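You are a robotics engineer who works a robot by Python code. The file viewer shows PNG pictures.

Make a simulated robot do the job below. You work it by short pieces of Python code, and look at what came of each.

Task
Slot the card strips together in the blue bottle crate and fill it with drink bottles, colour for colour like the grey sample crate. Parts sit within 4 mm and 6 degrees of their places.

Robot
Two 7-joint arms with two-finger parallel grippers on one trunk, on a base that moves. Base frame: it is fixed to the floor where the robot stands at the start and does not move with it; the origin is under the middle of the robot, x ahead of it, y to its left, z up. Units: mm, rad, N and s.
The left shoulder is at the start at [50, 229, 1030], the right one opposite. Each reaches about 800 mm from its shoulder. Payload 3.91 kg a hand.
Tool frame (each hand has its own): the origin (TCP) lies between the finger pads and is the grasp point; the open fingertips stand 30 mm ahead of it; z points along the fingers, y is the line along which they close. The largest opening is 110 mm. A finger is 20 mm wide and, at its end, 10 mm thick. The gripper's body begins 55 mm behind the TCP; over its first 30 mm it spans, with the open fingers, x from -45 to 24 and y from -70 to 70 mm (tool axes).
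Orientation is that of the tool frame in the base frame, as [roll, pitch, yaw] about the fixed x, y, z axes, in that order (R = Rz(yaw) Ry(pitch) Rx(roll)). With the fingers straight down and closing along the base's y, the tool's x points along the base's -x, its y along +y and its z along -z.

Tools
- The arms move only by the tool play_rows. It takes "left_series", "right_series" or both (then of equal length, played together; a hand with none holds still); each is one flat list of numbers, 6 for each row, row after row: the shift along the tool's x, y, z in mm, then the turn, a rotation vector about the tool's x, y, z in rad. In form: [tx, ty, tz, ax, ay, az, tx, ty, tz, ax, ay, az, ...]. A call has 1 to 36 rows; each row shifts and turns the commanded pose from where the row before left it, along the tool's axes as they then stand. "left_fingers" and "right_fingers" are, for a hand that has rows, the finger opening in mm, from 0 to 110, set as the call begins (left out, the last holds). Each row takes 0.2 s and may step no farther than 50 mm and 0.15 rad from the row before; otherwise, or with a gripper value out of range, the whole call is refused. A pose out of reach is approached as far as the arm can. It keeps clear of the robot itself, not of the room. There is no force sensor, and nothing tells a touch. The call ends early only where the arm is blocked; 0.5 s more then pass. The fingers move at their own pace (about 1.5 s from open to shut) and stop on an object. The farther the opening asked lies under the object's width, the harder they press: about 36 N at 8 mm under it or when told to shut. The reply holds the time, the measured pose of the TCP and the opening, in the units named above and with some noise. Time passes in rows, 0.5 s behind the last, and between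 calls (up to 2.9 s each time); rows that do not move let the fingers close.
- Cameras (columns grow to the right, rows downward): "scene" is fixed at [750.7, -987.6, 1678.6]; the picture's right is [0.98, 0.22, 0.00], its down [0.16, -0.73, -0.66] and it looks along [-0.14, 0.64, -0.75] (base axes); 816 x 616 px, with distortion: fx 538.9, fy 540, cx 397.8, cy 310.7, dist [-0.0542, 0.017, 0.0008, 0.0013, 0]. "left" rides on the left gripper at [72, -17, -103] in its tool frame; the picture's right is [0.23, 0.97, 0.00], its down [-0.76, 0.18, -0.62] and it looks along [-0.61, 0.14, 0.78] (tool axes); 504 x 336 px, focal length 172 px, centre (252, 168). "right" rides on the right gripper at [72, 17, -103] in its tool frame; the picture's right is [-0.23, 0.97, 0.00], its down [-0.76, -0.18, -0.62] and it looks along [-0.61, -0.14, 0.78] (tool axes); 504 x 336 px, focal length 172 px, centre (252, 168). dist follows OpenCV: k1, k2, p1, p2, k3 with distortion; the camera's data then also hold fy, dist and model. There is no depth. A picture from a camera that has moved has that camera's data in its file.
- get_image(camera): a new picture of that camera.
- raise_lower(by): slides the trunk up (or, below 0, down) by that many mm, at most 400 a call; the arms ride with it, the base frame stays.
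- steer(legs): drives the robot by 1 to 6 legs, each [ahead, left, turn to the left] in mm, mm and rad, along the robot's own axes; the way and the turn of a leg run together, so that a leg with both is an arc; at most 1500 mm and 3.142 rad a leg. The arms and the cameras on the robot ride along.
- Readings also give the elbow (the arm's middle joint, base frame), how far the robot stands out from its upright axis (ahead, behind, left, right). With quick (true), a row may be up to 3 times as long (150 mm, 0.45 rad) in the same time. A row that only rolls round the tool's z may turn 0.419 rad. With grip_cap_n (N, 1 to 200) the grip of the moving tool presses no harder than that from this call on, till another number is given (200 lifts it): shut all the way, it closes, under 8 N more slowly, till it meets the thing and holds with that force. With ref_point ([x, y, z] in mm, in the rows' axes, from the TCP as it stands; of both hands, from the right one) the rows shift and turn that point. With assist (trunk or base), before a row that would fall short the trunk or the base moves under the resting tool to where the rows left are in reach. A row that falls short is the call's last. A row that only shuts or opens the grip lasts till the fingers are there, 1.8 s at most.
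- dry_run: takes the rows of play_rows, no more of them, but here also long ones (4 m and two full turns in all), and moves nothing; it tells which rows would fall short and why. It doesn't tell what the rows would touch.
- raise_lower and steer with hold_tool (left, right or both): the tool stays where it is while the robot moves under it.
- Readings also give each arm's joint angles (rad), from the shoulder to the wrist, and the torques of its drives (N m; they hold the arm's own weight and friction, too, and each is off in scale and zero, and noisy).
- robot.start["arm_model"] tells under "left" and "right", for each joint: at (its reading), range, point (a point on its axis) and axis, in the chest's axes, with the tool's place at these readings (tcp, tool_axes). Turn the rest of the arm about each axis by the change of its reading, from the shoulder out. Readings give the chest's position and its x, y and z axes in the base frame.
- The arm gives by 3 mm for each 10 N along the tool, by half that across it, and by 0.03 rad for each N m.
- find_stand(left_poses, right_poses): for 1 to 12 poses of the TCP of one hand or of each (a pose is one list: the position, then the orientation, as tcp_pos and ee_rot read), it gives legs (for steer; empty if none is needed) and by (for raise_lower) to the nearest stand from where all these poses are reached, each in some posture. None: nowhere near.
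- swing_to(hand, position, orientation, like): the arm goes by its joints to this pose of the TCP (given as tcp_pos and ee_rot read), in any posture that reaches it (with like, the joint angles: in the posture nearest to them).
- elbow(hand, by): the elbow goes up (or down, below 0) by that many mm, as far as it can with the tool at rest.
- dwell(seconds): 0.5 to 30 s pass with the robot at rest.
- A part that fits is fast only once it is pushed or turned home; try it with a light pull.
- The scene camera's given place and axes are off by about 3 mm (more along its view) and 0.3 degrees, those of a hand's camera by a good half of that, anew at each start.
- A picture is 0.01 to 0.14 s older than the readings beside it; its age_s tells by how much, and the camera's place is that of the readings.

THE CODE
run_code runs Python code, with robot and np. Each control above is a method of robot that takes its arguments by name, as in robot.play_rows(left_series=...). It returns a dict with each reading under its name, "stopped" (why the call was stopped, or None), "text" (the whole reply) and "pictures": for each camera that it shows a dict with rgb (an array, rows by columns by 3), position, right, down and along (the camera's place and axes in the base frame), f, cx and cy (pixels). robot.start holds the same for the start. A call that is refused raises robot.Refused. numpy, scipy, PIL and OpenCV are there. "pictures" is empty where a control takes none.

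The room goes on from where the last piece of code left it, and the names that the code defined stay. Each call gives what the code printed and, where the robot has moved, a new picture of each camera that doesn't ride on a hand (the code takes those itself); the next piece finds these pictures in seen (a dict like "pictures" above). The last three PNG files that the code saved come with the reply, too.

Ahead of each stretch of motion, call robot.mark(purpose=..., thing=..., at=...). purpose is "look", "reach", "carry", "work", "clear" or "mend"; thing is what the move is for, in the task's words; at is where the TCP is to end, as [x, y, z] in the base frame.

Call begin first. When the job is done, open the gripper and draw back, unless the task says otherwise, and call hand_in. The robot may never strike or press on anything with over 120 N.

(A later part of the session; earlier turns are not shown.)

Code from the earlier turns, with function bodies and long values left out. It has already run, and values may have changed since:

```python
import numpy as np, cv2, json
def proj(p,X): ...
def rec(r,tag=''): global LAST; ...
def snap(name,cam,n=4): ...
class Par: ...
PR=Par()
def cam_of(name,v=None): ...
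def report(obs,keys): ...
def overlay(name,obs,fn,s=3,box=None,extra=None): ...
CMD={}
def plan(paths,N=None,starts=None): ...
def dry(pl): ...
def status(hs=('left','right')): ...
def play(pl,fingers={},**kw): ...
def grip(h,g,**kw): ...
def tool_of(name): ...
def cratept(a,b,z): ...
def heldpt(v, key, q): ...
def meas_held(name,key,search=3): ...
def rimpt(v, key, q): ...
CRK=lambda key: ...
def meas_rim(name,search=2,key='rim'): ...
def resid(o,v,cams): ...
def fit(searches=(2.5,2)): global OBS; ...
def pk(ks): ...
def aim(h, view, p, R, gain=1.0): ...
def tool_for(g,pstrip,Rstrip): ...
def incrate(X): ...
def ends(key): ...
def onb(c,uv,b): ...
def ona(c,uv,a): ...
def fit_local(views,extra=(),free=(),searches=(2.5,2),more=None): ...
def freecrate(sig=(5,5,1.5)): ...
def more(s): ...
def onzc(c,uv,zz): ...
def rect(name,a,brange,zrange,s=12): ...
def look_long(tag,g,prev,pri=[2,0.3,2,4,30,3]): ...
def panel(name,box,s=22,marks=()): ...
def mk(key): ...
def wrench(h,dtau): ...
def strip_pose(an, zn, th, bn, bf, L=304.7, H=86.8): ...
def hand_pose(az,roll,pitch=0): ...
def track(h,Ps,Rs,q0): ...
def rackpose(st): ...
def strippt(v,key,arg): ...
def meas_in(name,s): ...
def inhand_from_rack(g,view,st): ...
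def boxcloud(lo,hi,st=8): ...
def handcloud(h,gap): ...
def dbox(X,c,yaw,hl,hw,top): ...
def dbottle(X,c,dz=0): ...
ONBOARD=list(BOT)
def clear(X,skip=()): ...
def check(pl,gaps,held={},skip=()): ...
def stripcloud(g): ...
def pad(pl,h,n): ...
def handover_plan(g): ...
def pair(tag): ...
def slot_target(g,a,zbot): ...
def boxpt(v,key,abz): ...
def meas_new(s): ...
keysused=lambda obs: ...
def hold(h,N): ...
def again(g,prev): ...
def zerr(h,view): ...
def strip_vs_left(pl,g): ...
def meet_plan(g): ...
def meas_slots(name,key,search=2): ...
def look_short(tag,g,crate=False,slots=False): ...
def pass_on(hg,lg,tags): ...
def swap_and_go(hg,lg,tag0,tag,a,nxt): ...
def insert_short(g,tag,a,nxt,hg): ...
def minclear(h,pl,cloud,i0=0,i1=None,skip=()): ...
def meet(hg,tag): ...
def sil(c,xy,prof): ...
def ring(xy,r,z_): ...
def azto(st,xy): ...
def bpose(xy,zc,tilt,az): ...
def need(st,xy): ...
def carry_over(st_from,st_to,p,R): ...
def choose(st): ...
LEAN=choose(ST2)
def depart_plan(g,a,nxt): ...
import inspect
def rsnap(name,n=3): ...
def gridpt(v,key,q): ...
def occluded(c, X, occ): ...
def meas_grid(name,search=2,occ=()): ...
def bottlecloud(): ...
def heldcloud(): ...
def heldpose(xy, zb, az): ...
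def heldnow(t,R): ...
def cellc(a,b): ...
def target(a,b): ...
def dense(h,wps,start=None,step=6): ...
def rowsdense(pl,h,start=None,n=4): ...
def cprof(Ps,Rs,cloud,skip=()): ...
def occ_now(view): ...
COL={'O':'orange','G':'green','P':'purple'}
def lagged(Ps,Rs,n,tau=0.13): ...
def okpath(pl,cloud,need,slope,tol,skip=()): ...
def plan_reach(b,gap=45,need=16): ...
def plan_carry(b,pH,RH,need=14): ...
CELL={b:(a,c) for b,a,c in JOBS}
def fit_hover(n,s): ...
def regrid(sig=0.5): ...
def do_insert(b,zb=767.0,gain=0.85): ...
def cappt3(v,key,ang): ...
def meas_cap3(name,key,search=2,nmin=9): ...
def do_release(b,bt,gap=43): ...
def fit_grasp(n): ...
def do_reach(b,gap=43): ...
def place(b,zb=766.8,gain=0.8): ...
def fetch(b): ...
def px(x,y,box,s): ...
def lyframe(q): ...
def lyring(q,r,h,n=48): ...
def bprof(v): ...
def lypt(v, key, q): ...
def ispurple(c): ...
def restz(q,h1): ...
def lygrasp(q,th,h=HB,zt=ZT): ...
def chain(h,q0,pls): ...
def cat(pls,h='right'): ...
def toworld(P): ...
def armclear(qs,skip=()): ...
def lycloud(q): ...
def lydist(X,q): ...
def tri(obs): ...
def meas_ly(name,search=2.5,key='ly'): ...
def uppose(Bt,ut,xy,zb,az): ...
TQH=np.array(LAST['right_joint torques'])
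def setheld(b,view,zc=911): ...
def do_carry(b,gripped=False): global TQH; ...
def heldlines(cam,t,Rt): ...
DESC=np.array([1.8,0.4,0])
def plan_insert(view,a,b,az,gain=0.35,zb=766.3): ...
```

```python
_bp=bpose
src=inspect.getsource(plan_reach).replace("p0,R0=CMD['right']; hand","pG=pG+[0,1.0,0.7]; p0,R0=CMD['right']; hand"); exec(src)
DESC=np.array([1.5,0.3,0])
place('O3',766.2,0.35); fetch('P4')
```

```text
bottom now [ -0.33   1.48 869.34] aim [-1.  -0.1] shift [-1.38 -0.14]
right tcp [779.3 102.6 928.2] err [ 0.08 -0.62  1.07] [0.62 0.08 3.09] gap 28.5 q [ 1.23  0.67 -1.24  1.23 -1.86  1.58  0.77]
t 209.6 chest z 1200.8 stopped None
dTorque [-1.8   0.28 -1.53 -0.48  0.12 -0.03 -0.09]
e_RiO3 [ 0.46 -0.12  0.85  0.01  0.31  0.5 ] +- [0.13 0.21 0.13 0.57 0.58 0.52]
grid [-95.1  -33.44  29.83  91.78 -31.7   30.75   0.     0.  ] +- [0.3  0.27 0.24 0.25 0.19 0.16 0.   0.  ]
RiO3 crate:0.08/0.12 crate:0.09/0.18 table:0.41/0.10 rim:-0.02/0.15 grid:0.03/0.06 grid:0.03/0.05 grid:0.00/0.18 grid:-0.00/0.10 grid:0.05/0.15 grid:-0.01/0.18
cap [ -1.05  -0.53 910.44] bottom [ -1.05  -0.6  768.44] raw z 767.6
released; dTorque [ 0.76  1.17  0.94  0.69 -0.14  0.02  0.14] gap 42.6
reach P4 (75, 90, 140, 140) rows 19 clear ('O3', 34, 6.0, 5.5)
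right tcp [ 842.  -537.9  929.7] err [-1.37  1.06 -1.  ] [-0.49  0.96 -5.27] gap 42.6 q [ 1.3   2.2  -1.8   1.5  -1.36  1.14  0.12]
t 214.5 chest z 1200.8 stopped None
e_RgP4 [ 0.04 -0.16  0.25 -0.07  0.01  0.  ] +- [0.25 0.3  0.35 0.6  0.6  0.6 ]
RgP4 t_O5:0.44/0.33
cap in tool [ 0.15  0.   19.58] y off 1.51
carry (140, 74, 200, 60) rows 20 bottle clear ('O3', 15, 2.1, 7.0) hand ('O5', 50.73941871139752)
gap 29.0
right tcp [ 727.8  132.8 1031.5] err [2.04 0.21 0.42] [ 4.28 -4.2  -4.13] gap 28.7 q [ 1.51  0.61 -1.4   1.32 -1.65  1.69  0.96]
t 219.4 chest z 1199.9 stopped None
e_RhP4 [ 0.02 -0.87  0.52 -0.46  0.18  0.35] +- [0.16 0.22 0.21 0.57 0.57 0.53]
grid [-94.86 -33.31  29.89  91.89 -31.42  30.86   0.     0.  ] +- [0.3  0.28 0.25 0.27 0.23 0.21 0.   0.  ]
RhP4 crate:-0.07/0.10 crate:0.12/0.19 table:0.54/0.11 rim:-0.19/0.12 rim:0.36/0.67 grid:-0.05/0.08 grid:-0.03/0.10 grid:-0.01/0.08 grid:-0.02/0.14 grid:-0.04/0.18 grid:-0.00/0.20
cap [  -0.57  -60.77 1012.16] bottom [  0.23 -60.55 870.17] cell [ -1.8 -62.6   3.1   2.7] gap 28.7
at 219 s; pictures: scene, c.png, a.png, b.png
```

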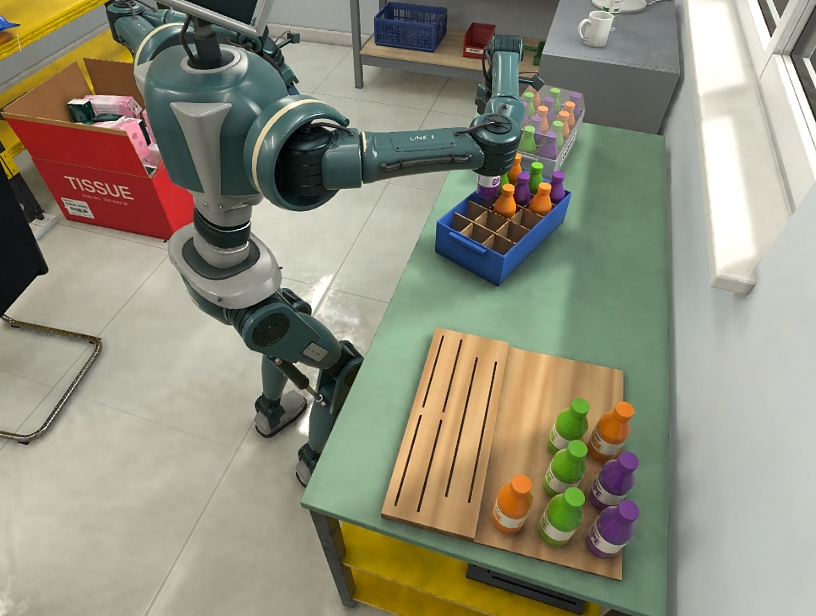

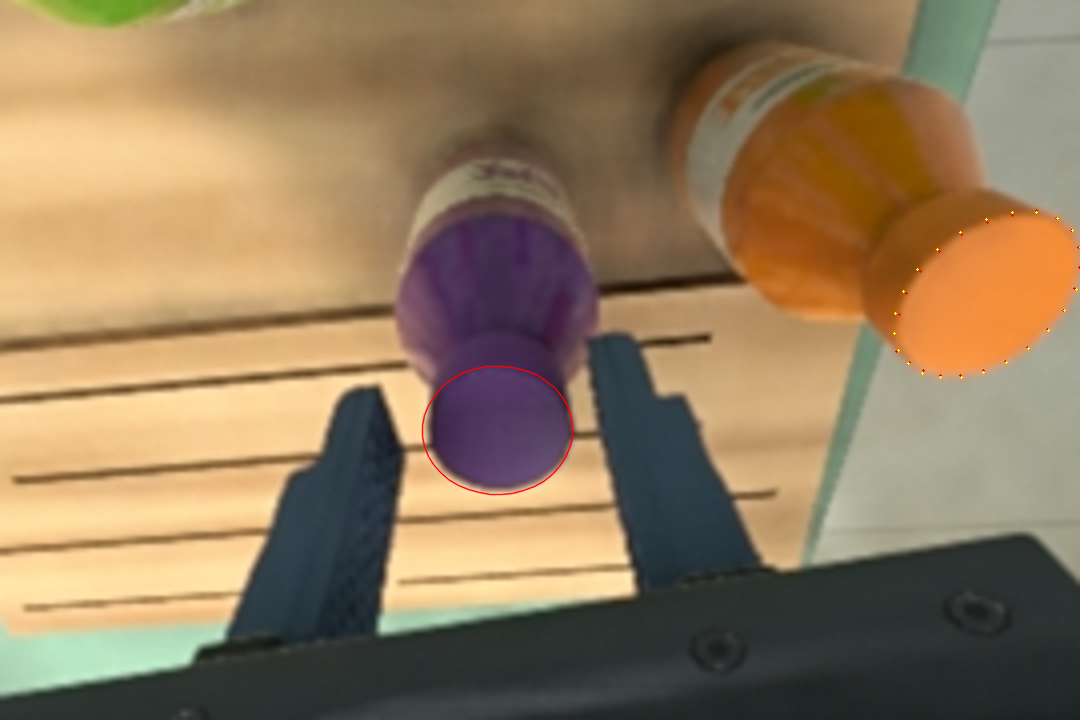

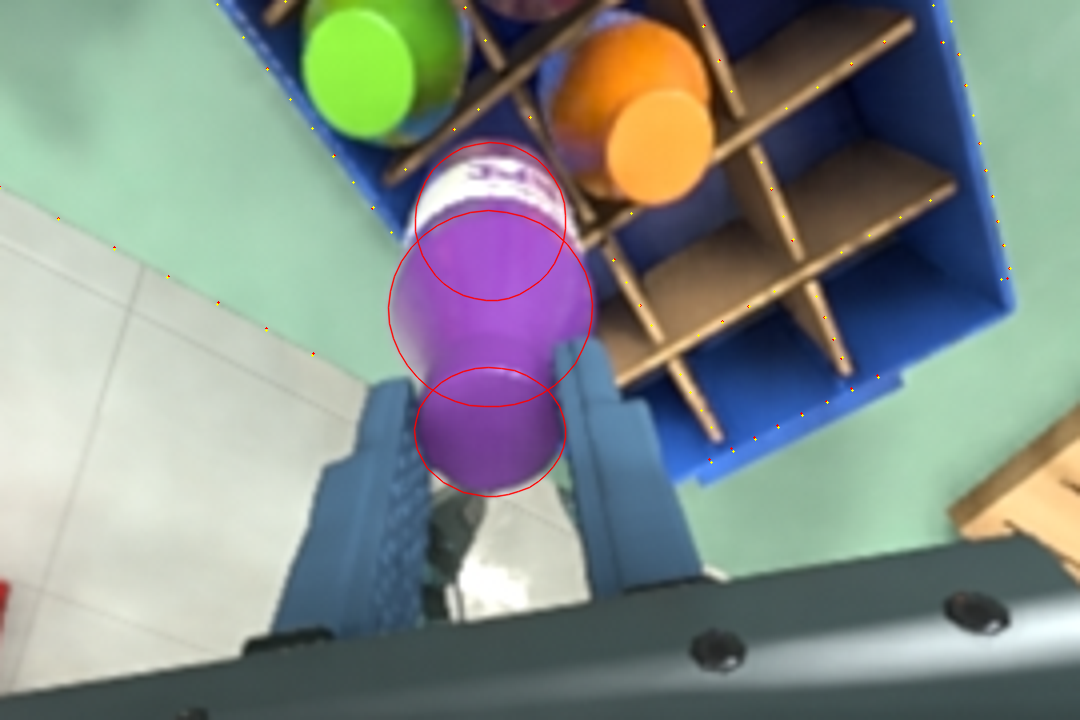

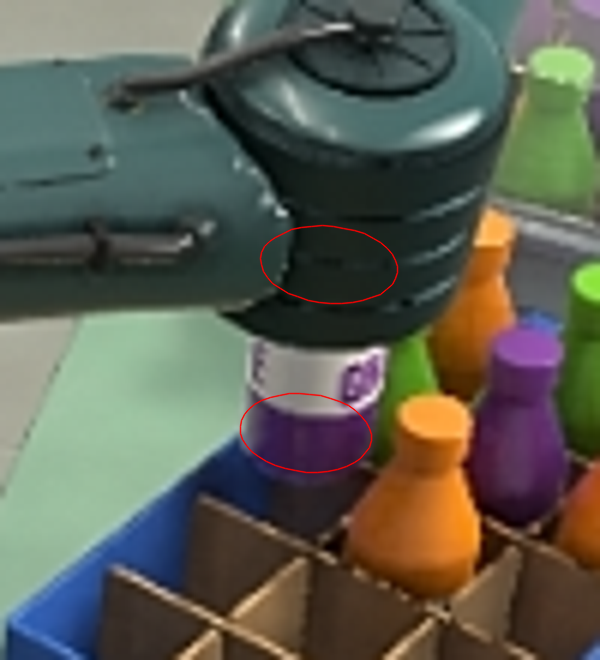

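```python
src=src.replace("[0,1.0,0.7]","[0,0.5,0.7]"); exec(src)
place('P4',766.5,0.6); fetch('O3b')
```

```text
bottom now [  0.23 -60.55 870.17] aim [ -1.1 -62.4] shift [-1.48  0.14]
right tcp [726.2 131.9 928.9] err [ 1.92 -0.84  1.49] [-0.52  0.29 -2.26] gap 28.7 q [ 1.35  0.6  -1.46  1.28 -1.74  1.51  0.94]
t 221.0 chest z 1200.0 stopped None
dTorque [-1.8   0.55 -1.36  0.14  0.07 -0.32 -0.04]
e_RiP4 [ 0.4   0.01  1.66 -0.24 -0.14  0.93] +- [0.13 0.2  0.11 0.56 0.56 0.49]
grid [-95.2  -33.56  29.91  91.93 -31.37  31.1    0.     0.  ] +- [0.29 0.27 0.24 0.26 0.17 0.16 0.   0.  ]
RiP4 crate:-0.03/0.15 crate:0.21/0.13 table:0.27/0.16 rim:-0.21/0.35 rim:0.11/0.13 grid:0.05/0.06 grid:0.02/0.01 grid:0.11/0.39 grid:-0.00/0.09 grid:0.02/0.31 grid:-0.01/0.19
cap [ -1.64 -61.04 910.69] bottom [ -2.22 -61.05 768.69] raw z 767.0
released; dTorque [ 1.06 -0.71  0.57  0.08 -0.01  0.39  0.09] gap 42.9
reach O3b (62, 90, 140, 140) rows 19 clear ('P4', 28, 3.8, 6.0)
right tcp [1011.  -466.7  929.8] err [-0.27 -2.75 -0.34] [ 0.57 -4.65  0.14] gap 42.9 q [ 1.35  1.76 -1.76  1.02 -1.36  1.    0.2 ]
t 225.9 chest z 1200.3 stopped None
e_RgO3b [ 0.14 -0.37  0.16 -0.03  0.01  0.01] +- [0.16 0.18 0.28 0.6  0.6  0.59]
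RgO3b t_O3b:0.39/0.50 t_P4b:0.35/0.48
cap in tool [-0.07  0.   19.77] y off -2.16
carry (122, 28, 200, 110) rows 16 bottle clear ('G3', 19, 17.4, 7.0) hand ('G3', 46.73279816399126)
gap 29.3
right tcp [ 831.5   70.4 1030.8] err [-0.18 -1.11  0.13] [ 1.96 -0.32 -6.2 ] gap 29.3 q [ 1.44  0.89 -1.32  1.46 -1.88  1.57  0.99]
t 231.0 chest z 1201.2 stopped None
e_RhO3b [ 0.47  0.07  0.03  0.03 -0.23  0.38] +- [0.17 0.2  0.27 0.56 0.56 0.5 ]
grid [-95.2  -33.56  30.02  91.99 -31.69  30.69   0.    -0.  ] +- [0.5  0.5  0.26 0.24 0.28 0.28 0.   0.  ]
RhO3b crate:0.01/0.13 crate:-0.01/0.24 crate:-0.02/0.28 crate:-0.04/0.18 table:0.26/0.19 grid:-0.03/0.16 grid:-0.03/0.18 grid:0.06/0.12 grid:0.07/0.12
cap [  -1.95   63.22 1012.24] bottom [ -1.49  63.16 870.24] cell [-1.7 62.2  3.3  3. ] gap 29.3
at 231 s; pictures: scene, c.png, a.png, b.png
```

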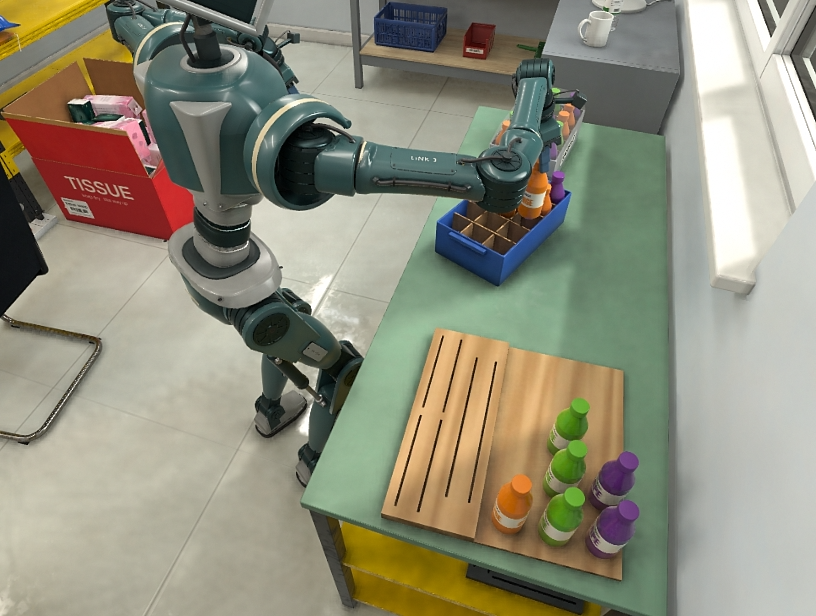

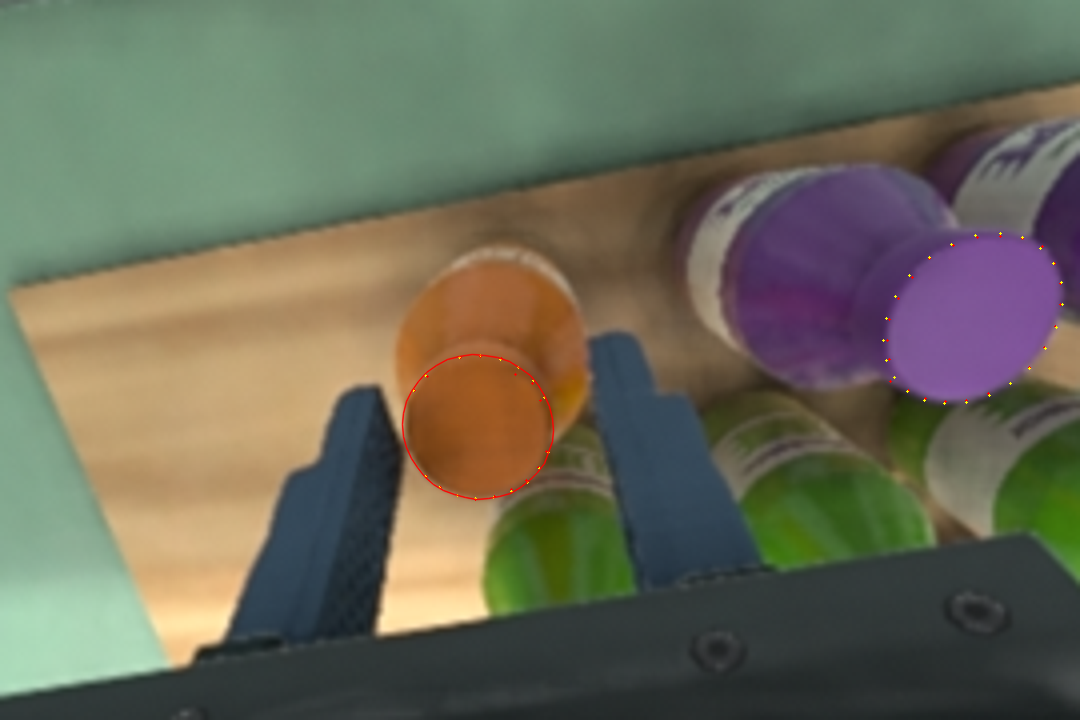

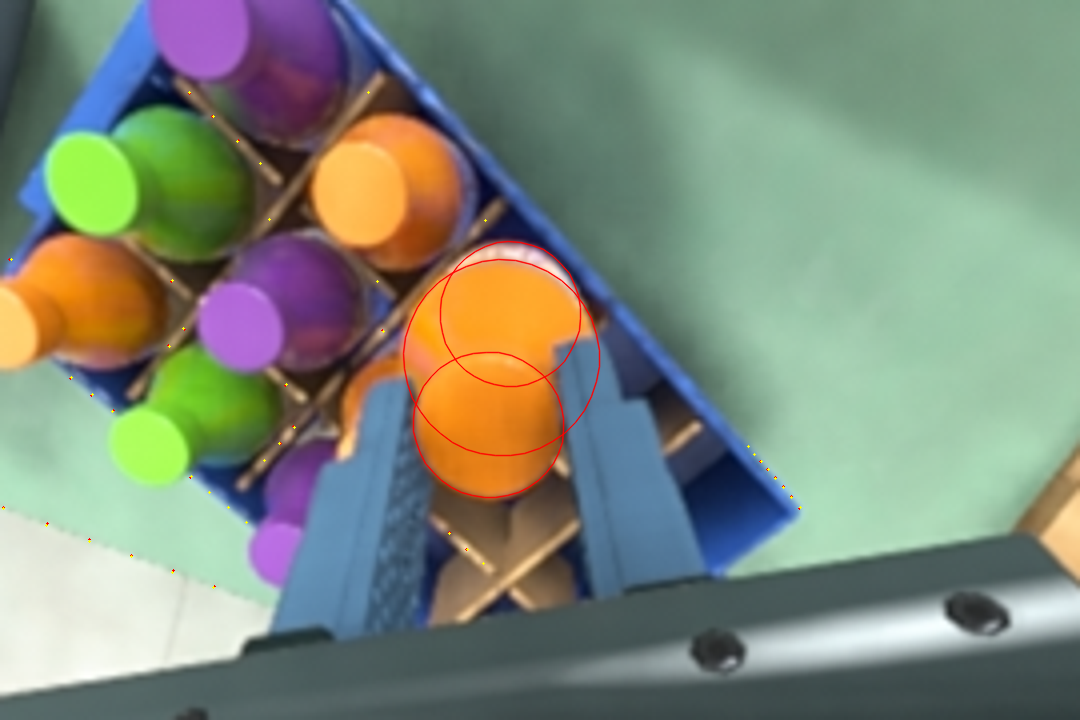

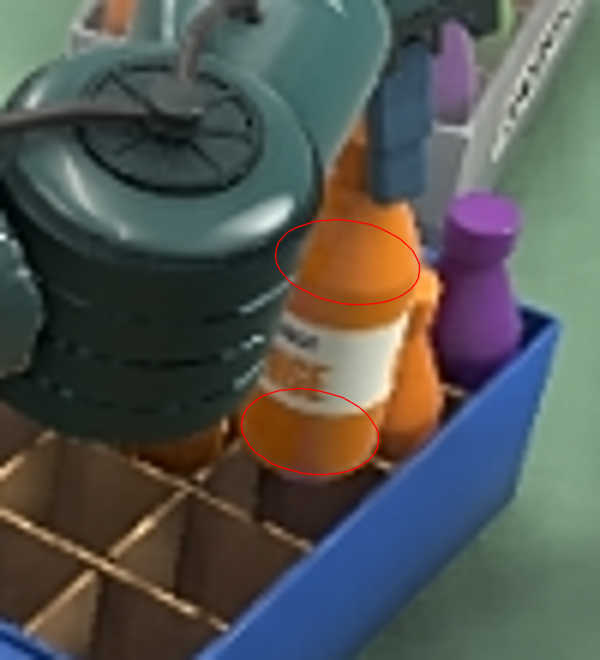

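```python
src=src.replace("[0,0.5,0.7]","[0,0.9,0.7]"); exec(src)
DESC=np.array([1.5,0.0,0])
def fetch(b):
    off,c=do_reach(b)
    assert abs(off)<3.2 and abs(c[0])<3.5 and 16<c[2]<22
    return do_carry(b)
place('O3b',767.0,0.35); fetch('G3')
```

```text
bottom now [ -1.49  63.16 870.24] aim [-1.  62.1] shift [-1.21  0.51]
right tcp [829.5  72.5 927.9] err [-0.97  0.48  0.47] [4.71 0.27 0.24] gap 29.3 q [ 1.27  0.87 -1.4   1.42 -1.97  1.35  1.01]
t 233.3 chest z 1202.1 stopped None
dTorque [-1.17  0.72 -0.66 -0.38  0.08 -0.04 -0.15]
e_RiO3b [ 0.06 -0.27 -0.07  0.03  0.22  0.14] +- [0.29 0.31 0.29 0.57 0.58 0.57]
grid [-95.2  -33.56  30.13  91.99 -31.69  30.5    0.     0.  ] +- [0.5  0.5  0.33 0.5  0.5  0.27 0.   0.  ]
RiO3b crate:-0.06/0.30 table:0.40/0.08 grid:-0.03/0.17 grid:0.05/0.16
cap [ -1.45  61.47 908.89] bottom [ -0.91  61.29 766.89] raw z 767.0
released; dTorque [-0.32  0.84 -0.28  0.48  0.05  0.03  0.1 ] gap 43.2
reach G3 (90, 90, 140, 140) rows 17 clear ('O3b', 45, 6.4, 5.6)
right tcp [ 944.1 -472.2  930.8] err [-0.32 -0.91  0.1 ] [ 5.14  2.41 -0.8 ] gap 43.2 q [ 1.28  1.84 -1.7   1.15 -1.32  1.24 -0.04]
t 237.8 chest z 1195.8 stopped None
e_RgG3 [-0.62  0.77 -0.1   0.05  0.09  0.09] +- [0.16 0.15 0.22 0.59 0.59 0.58]
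RgG3 t_G3:0.18/0.64 t_G4:0.32/0.27 t_P4b:0.24/0.95
cap in tool [-0.08  0.   20.22] y off 1.14
carry (122, 28, 200, 110) rows 17 bottle clear ('crate', 28, 26.7, 7.0) hand ('G4', 40.09060254182614)
gap 28.3
right tcp [ 697.4   77.2 1032. ] err [ 0.89 -0.63  0.28] [ 1.77 -2.61  1.6 ] gap 28.3 q [ 1.4   0.77 -1.26  1.65 -1.69  1.77  1.03]
t 242.3 chest z 1199.8 stopped None
e_RhG3 [ 0.76 -0.66  0.05 -0.33 -0.31  0.07] +- [0.15 0.2  0.2  0.57 0.56 0.55]
grid [-95.01 -33.25  29.93  91.99 -31.16  30.83   0.     0.  ] +- [0.26 0.23 0.25 0.5  0.22 0.24 0.   0.  ]
RhG3 crate:-0.17/0.05 crate:0.05/0.09 table:0.05/0.05 rim:0.00/0.10 rim:-0.16/0.32 grid:-0.03/0.06 grid:-0.05/0.13 grid:0.02/0.10 grid:-0.09/0.13 grid:-0.04/0.14
cap [ -64.35  -60.42 1011.84] bottom [-63.76 -60.04 869.84] cell [-64.1 -62.5   2.4   2.8] gap 28.3
at 242 s; pictures: scene, c.png, a.png, b.png
```

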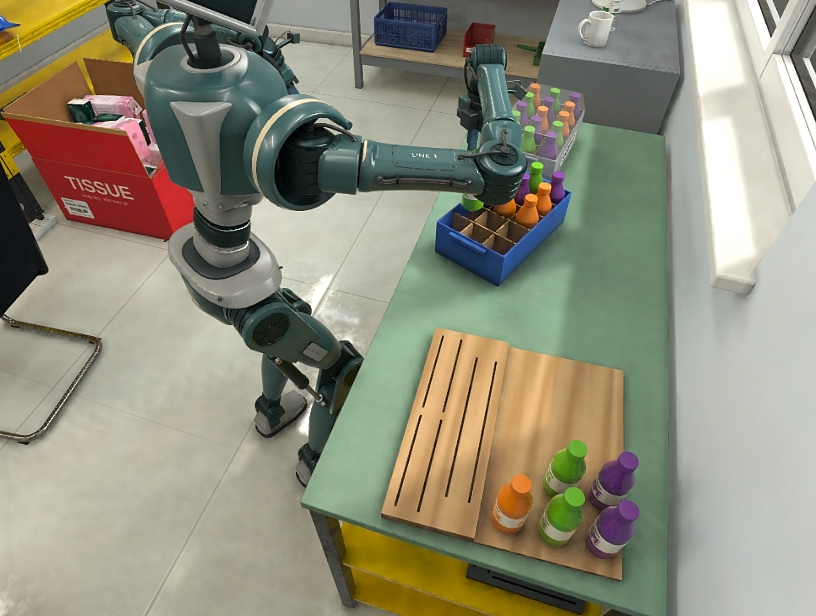

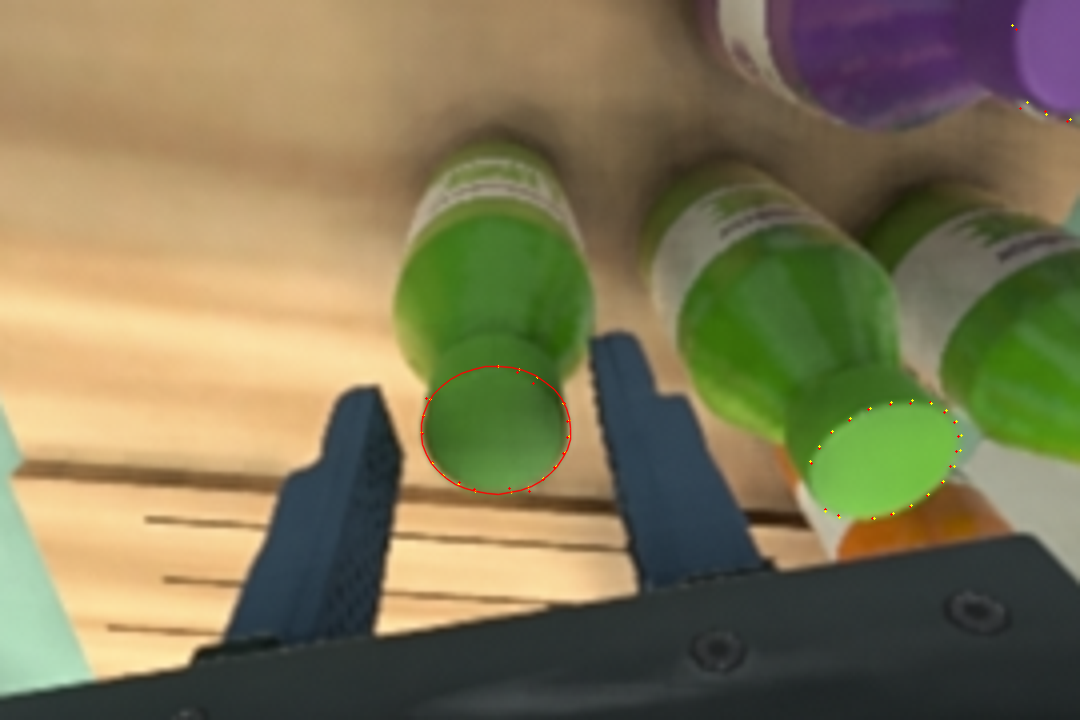

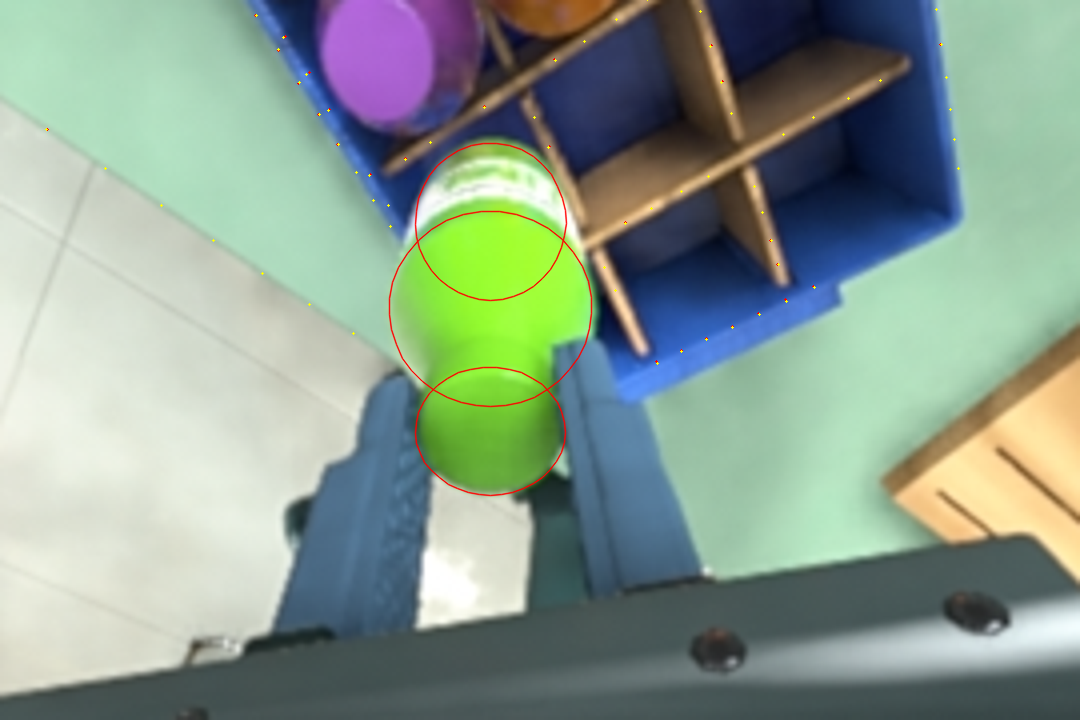

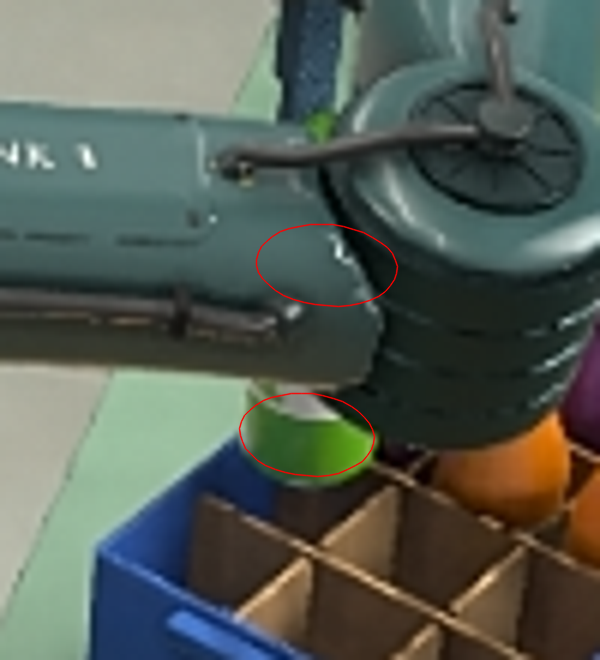

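```python
DESC=np.array([1.3,-0.1,0])
place('G3',767.0,0.5); fetch('P4b')
```

```text
bottom now [-63.76 -60.04 869.84] aim [-63.3 -62.3] shift [-1.06  1.03]
right tcp [697.5  76.5 929.7] err [ 2.05 -2.35  0.83] [ 3.13 -0.38  4.77] gap 28.3 q [ 1.23  0.76 -1.34  1.61 -1.81  1.57  1.  ]
t 244.1 chest z 1199.9 stopped None
dTorque [-0.43  0.37 -0.53  0.9   0.1   0.07  0.12]
e_RiG3 [ 0.36 -0.06  0.47 -0.04 -0.13  0.29] +- [0.11 0.17 0.11 0.57 0.56 0.52]
grid [-95.15 -33.19  30.09  91.99 -31.23  31.09  -0.     0.  ] +- [0.22 0.19 0.22 0.5  0.17 0.19 0.   0.  ]
RiG3 crate:0.02/0.26 crate:0.14/0.09 table:0.13/0.10 rim:0.04/0.08 rim:0.11/0.55 rim:0.19/0.23 grid:0.01/0.05 grid:-0.01/0.14 grid:-0.01/0.04 grid:0.06/0.40 grid:-0.02/0.14
cap [-63.42 -61.11 910.05] bottom [-63.25 -61.47 768.05] raw z 767.6
released; dTorque [-0.24 -0.1  -0.12 -0.43  0.05  0.07 -0.09] gap 42.7
reach P4b (62, 75, 140, 140) rows 20 clear ('G3', 29, 4.1, 5.7)
right tcp [1012.1 -551.9  929.2] err [ 1.34  0.47 -0.12] [ 4.33 -0.54  1.78] gap 42.7 q [ 1.29  1.83 -1.83  0.96 -1.36  0.83  0.45]
t 249.0 chest z 1198.7 stopped None
e_RgP4b [ 0.49  0.18  0.59 -0.09  0.    0.05] +- [0.14 0.16 0.29 0.6  0.6  0.59]
RgP4b t_P4b:0.14/0.68 t_P5:0.40/0.57
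cap in tool [-2.05  0.   19.71] y off 2.0
carry (122, 28, 200, 110) rows 18 bottle clear ('G4', 15, 21.7, 7.0) hand ('P5', 41.23829444239627)
gap 28.5
right tcp [ 746.9   46.9 1030.5] err [ 0.51  0.33 -0.05] [-1.94 -4.43 -4.42] gap 28.5 q [ 1.25  0.91 -1.15  1.9  -2.1   1.76  1.46]
t 254.3 chest z 1200.3 stopped None
e_RhP4b [ 0.45 -0.52 -0.8  -0.36 -0.03  0.12] +- [0.18 0.2  0.25 0.56 0.57 0.53]
grid [-94.77 -33.19  30.27  91.99 -31.8   30.82  -0.     0.  ] +- [0.29 0.5  0.27 0.5  0.28 0.24 0.   0.  ]
RhP4b crate:-0.47/0.29 crate:-0.07/0.18 table:0.35/0.14 rim:0.28/0.81 rim:0.33/0.62 grid:-0.06/0.03 grid:-0.03/0.09 grid:0.10/0.13 grid:0.08/0.22
cap [ -63.1     1.77 1011.06] bottom [-62.93   2.56 869.06] cell [-64.   -0.5   2.3   2.8] gap 28.5
at 254 s; pictures: scene, c.png, a.png, b.png
```

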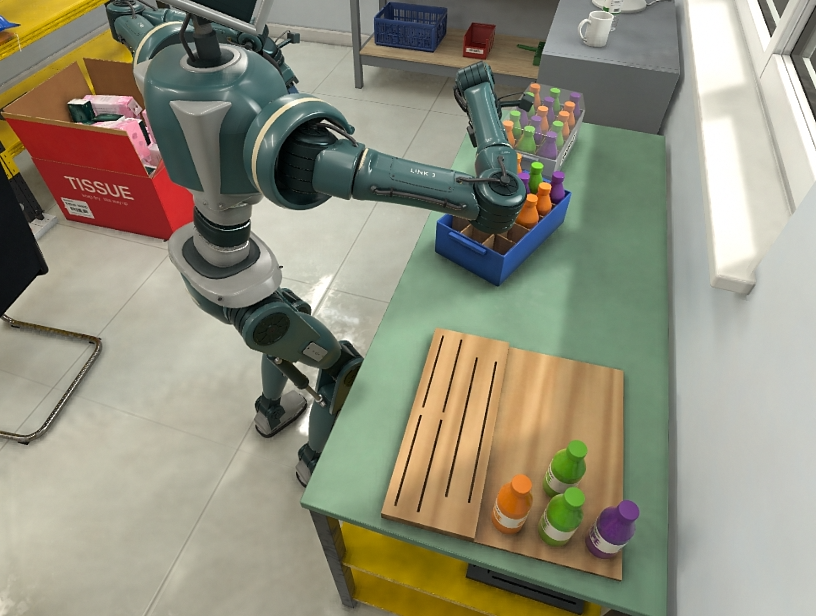

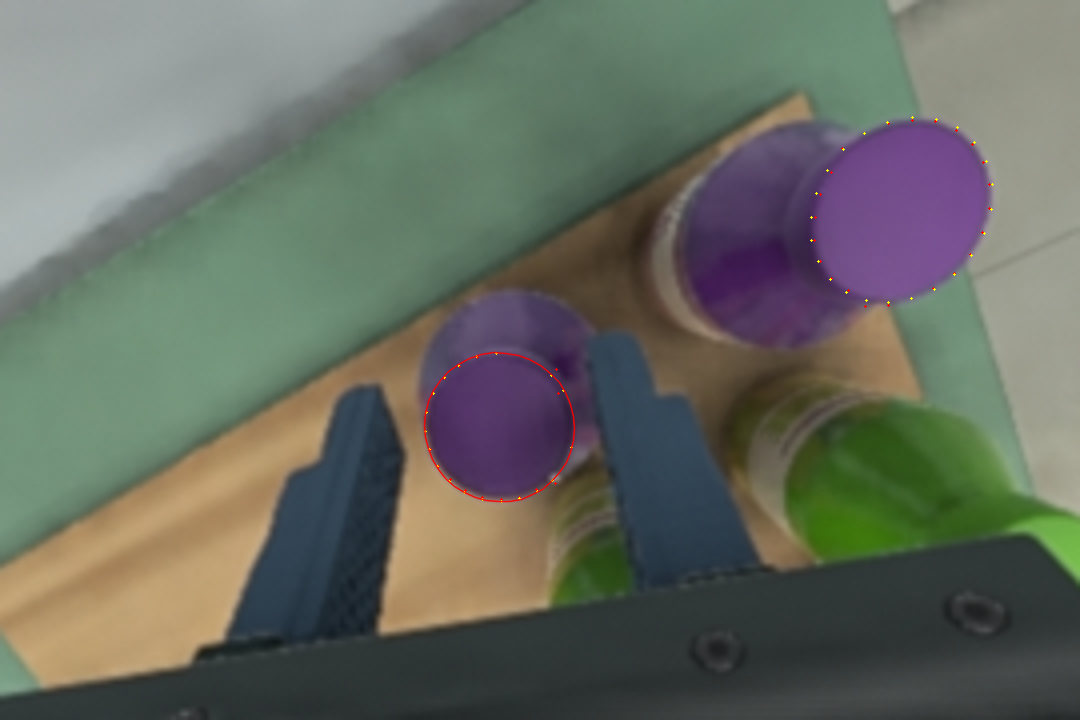

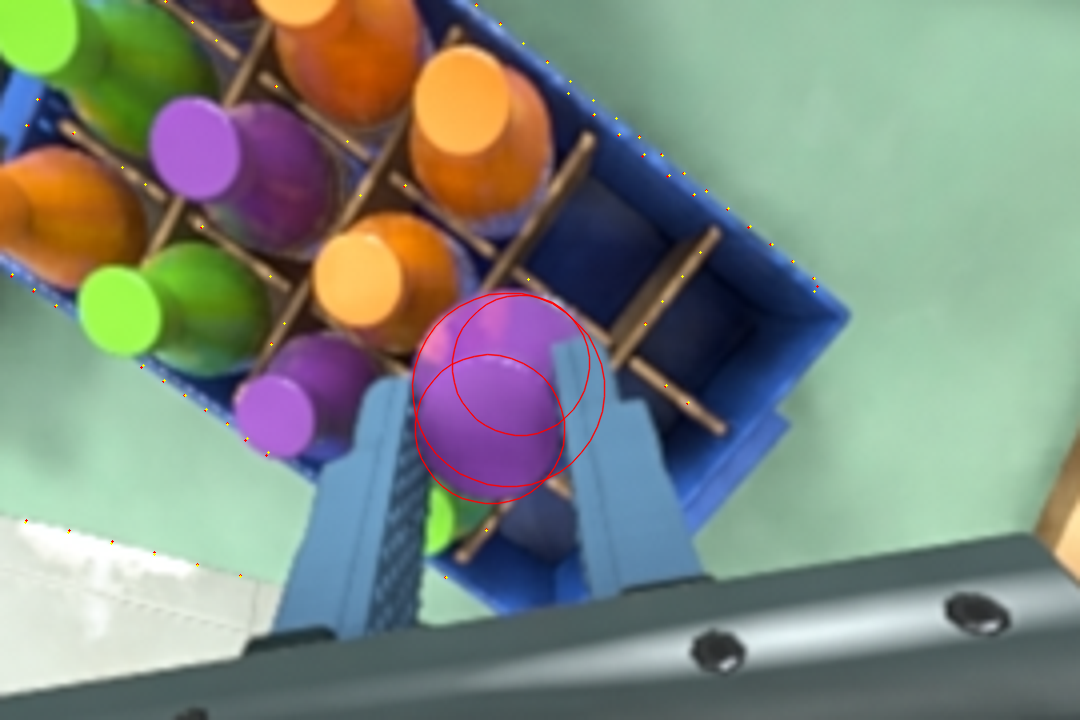

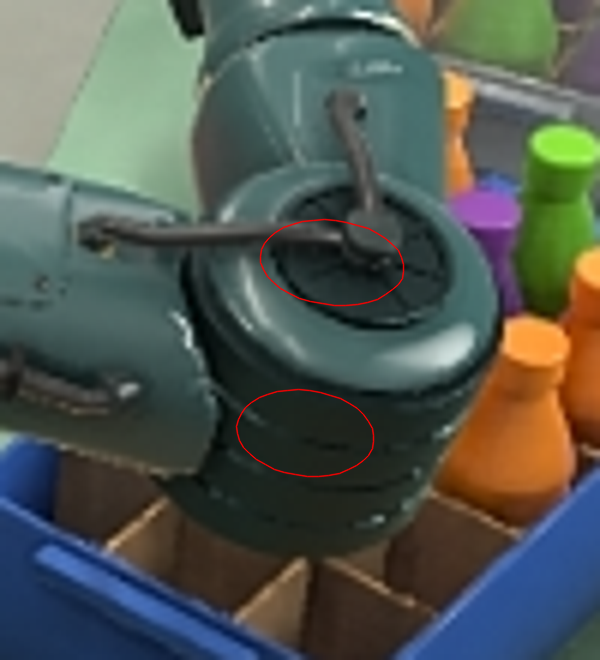

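```python
print(LAST['right_elbow'])
place('P4b',767.0,0.8); fetch('G4')
```

```text
[752.7, -263.6, 1145.2]
bottom now [-62.93   2.56 869.06] aim [-63.2  -0.3] shift [-1.71  0.75]
right tcp [744.1  45.  928.3] err [-0.57 -2.33 -0.18] [-0.34 -2.46 -2.04] gap 28.5 q [ 1.1   0.91 -1.27  1.85 -2.25  1.55  1.52]
t 256.2 chest z 1199.9 stopped None
dTorque [-0.35  1.69  0.38  0.76 -0.04 -0.15 -0.04]
e_RiP4b [ 0.72  0.34 -0.38 -0.1   0.15  0.32] +- [0.11 0.16 0.15 0.56 0.58 0.51]
grid [-94.88 -33.1   30.16  91.99 -31.86  30.83   0.     0.  ] +- [0.22 0.22 0.23 0.5  0.21 0.17 0.   0.  ]
RiP4b crate:-0.15/0.37 crate:0.07/0.19 table:0.17/0.16 rim:0.51/0.74 rim:0.50/0.77 grid:0.00/0.09 grid:-0.01/0.04 grid:0.02/0.07 grid:-0.02/0.21 grid:0.00/0.17
cap [-64.71  -0.5  909.78] bottom [-64.63  -0.88 767.78] raw z 768.2
released; dTorque [-1.02 -1.01 -0.88 -0.17  0.24  0.11  0.07] gap 43.2
reach G4 (75, 75, 140, 140) rows 19 clear ('P4b', 36, 4.9, 5.6)
right tcp [ 937.1 -551.9  931.6] err [-1.68 -0.78  0.95] [-0.59 -1.19  1.96] gap 43.2 q [ 1.2   1.92 -1.77  1.04 -1.16  1.11 -0.02]
t 261.1 chest z 1200.2 stopped None
e_RgG4 [ 0.4   0.07  0.48 -0.05  0.02  0.06] +- [0.22 0.17 0.3  0.6  0.6  0.59]
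RgG4 t_G4:0.20/0.68 t_G5:0.36/0.66
cap in tool [ 0.3   0.   20.73] y off 0.14
carry (122, 28, 200, 110) rows 16 bottle clear ('crate', 26, 26.6, 7.0) hand ('G5', 41.74514333914379)
gap 29.1
right tcp [ 806.    17.8 1031.2] err [ 1.09 -0.49 -0.95] [3.54 1.03 0.66] gap 29.1 q [ 1.22  0.95 -1.    1.57 -1.84  1.81  0.96]
t 266.1 chest z 1198.4 stopped None
e_RhG4 [ 0.7  -0.22 -0.25 -0.11 -0.26  0.02] +- [0.23 0.22 0.29 0.56 0.57 0.55]
grid [-94.88 -32.95  30.26  91.99 -32.02  30.92   0.     0.  ] +- [0.5  0.28 0.28 0.5  0.27 0.25 0.   0.  ]
RhG4 crate:0.22/0.09 crate:-0.04/0.22 table:0.33/0.14 rim:0.25/0.32 grid:-0.02/0.06 grid:-0.01/0.13 grid:0.04/0.14 grid:-0.01/0.07
cap [ -62.44   63.8  1010.91] bottom [-62.05  63.56 868.91] cell [-63.8  62.3   2.5   3. ] gap 29.1
at 266 s; pictures: scene, c.png, a.png, b.png
```

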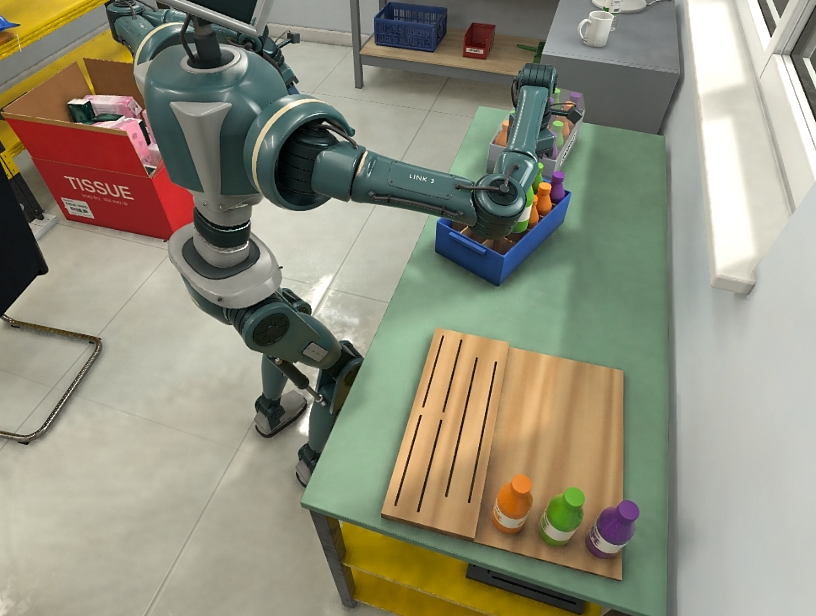

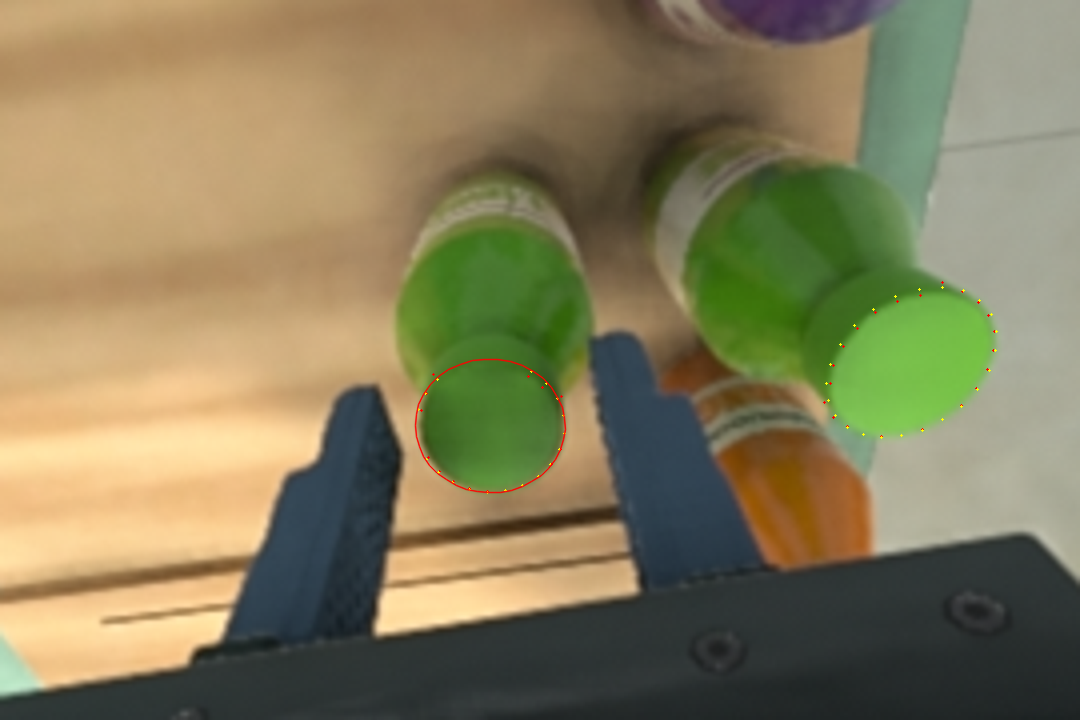

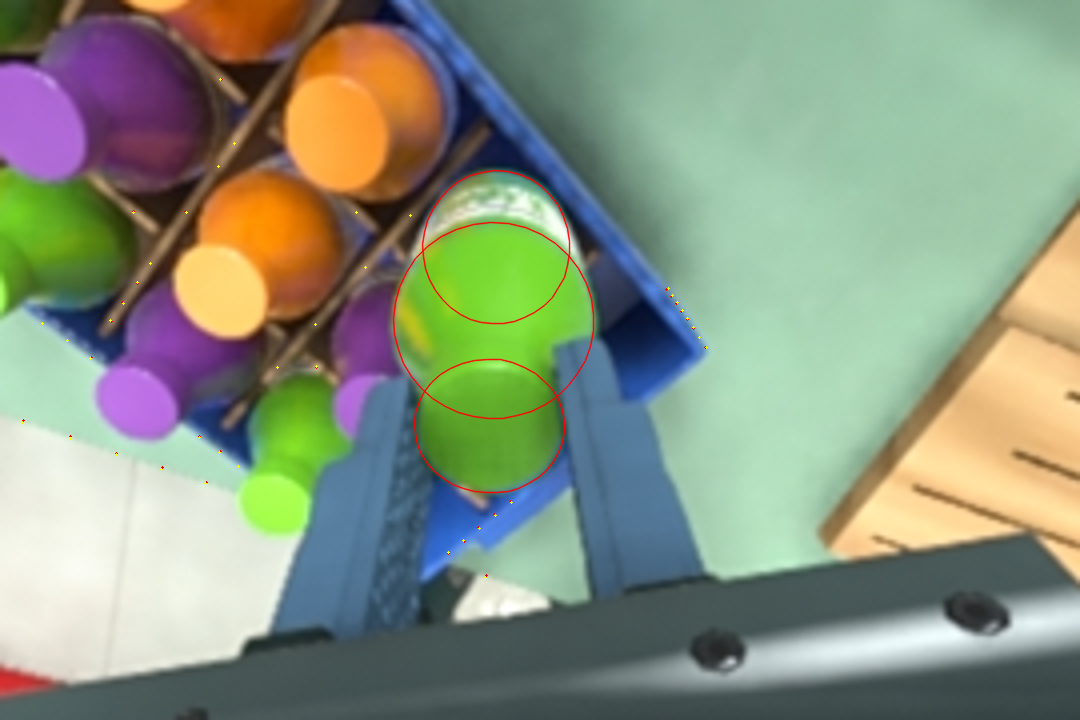

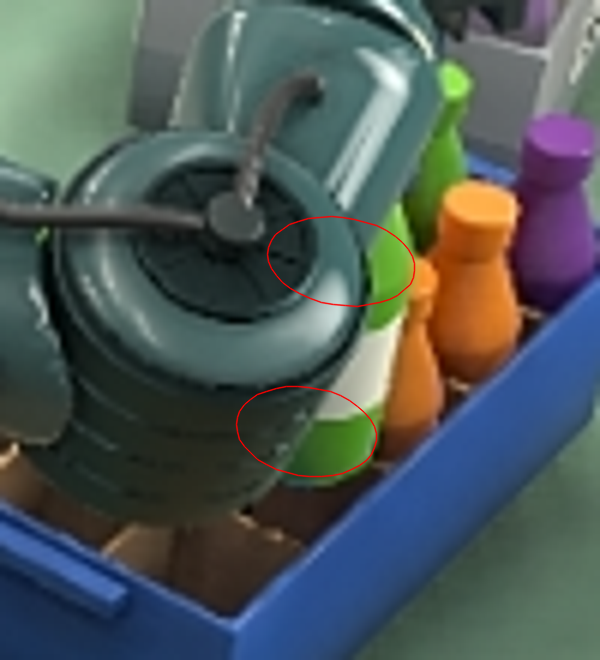

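```python
DESC=np.array([0.9,-0.7,0])
place('G4',767.0,0.5); fetch('O5')
```

```text
bottom now [-62.05  63.56 868.91] aim [-63.1  62.2] shift [-1.29  0.51]
right tcp [803.2  17.7 929.9] err [-0.41 -1.1  -0.34] [-0.69 -1.11  1.64] gap 29.1 q [ 1.04  0.94 -1.06  1.55 -1.94  1.59  0.95]
t 267.7 chest z 1198.5 stopped None
dTorque [-1.01  0.44 -0.8   0.28 -0.2  -0.09  0.07]
e_RiG4 [ 0.88 -0.    0.21 -0.1  -0.11  0.14] +- [0.19 0.25 0.2  0.57 0.58 0.55]
grid [-94.88 -33.39  29.91  91.99 -32.02  30.88   0.     0.  ] +- [0.5  0.29 0.29 0.5  0.5  0.2  0.   0.  ]
RiG4 crate:0.29/0.18 crate:0.06/0.23 crate:0.00/0.14 grid:0.05/0.19 grid:0.04/0.11 grid:0.02/0.15
cap [-63.44  62.07 910.13] bottom [-63.49  62.44 768.13] raw z 767.9
released; dTorque [-0.26 -0.02  0.02 -0.3   0.14  0.2  -0.08] gap 43.1
reach O5 (62, 90, 140, 140) rows 19 clear ('G4', 31, 5.1, 5.6)
right tcp [ 856.7 -628.4  929.4] err [-1.39 -1.56 -1.3 ] [-3.6  -2.99 -5.01] gap 43.1 q [ 1.26  2.13 -1.9   1.13 -1.14  1.13 -0.16]
t 272.6 chest z 1201.4 stopped None
e_RgO5 [ 0.05 -0.11  0.19  0.   -0.   -0.01] +- [0.14 0.14 0.32 0.6  0.6  0.59]
RgO5 t_O5:0.12/0.75 t_G5:0.26/0.71
cap in tool [ 0.54  0.   18.61] y off -1.02
carry (122, 28, 200, 110) rows 18 bottle clear ('crate', 26, 21.4, 7.0) hand ('G5', 53.62696670828106)
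gap 29.5
right tcp [ 668.2   23.6 1030.4] err [1.31 0.14 0.29] [-3.79 -0.85 -0.87] gap 29.0 q [ 1.28  0.89 -1.15  1.92 -1.68  1.82  1.33]
t 277.1 chest z 1201.0 stopped None
e_RhO5 [ 0.11 -0.69 -0.26 -0.27  0.02  0.01] +- [0.19 0.18 0.35 0.57 0.58 0.55]
grid [-94.68 -32.65  29.91  91.99 -31.5   30.77  -0.     0.  ] +- [0.23 0.26 0.5  0.5  0.25 0.27 0.   0.  ]
RhO5 crate:-0.36/0.15 table:0.12/0.12 rim:0.02/0.23 rim:-0.29/0.13 grid:-0.03/0.09 grid:-0.11/0.18 grid:-0.11/0.20 grid:0.01/0.09
cap [-124.62  -61.09 1011.36] bottom [-124.92  -60.58  869.36] cell [-125.1  -62.7    2.     2.6] gap 29.0
at 277 s; pictures: scene, c.png, a.png, b.png
```

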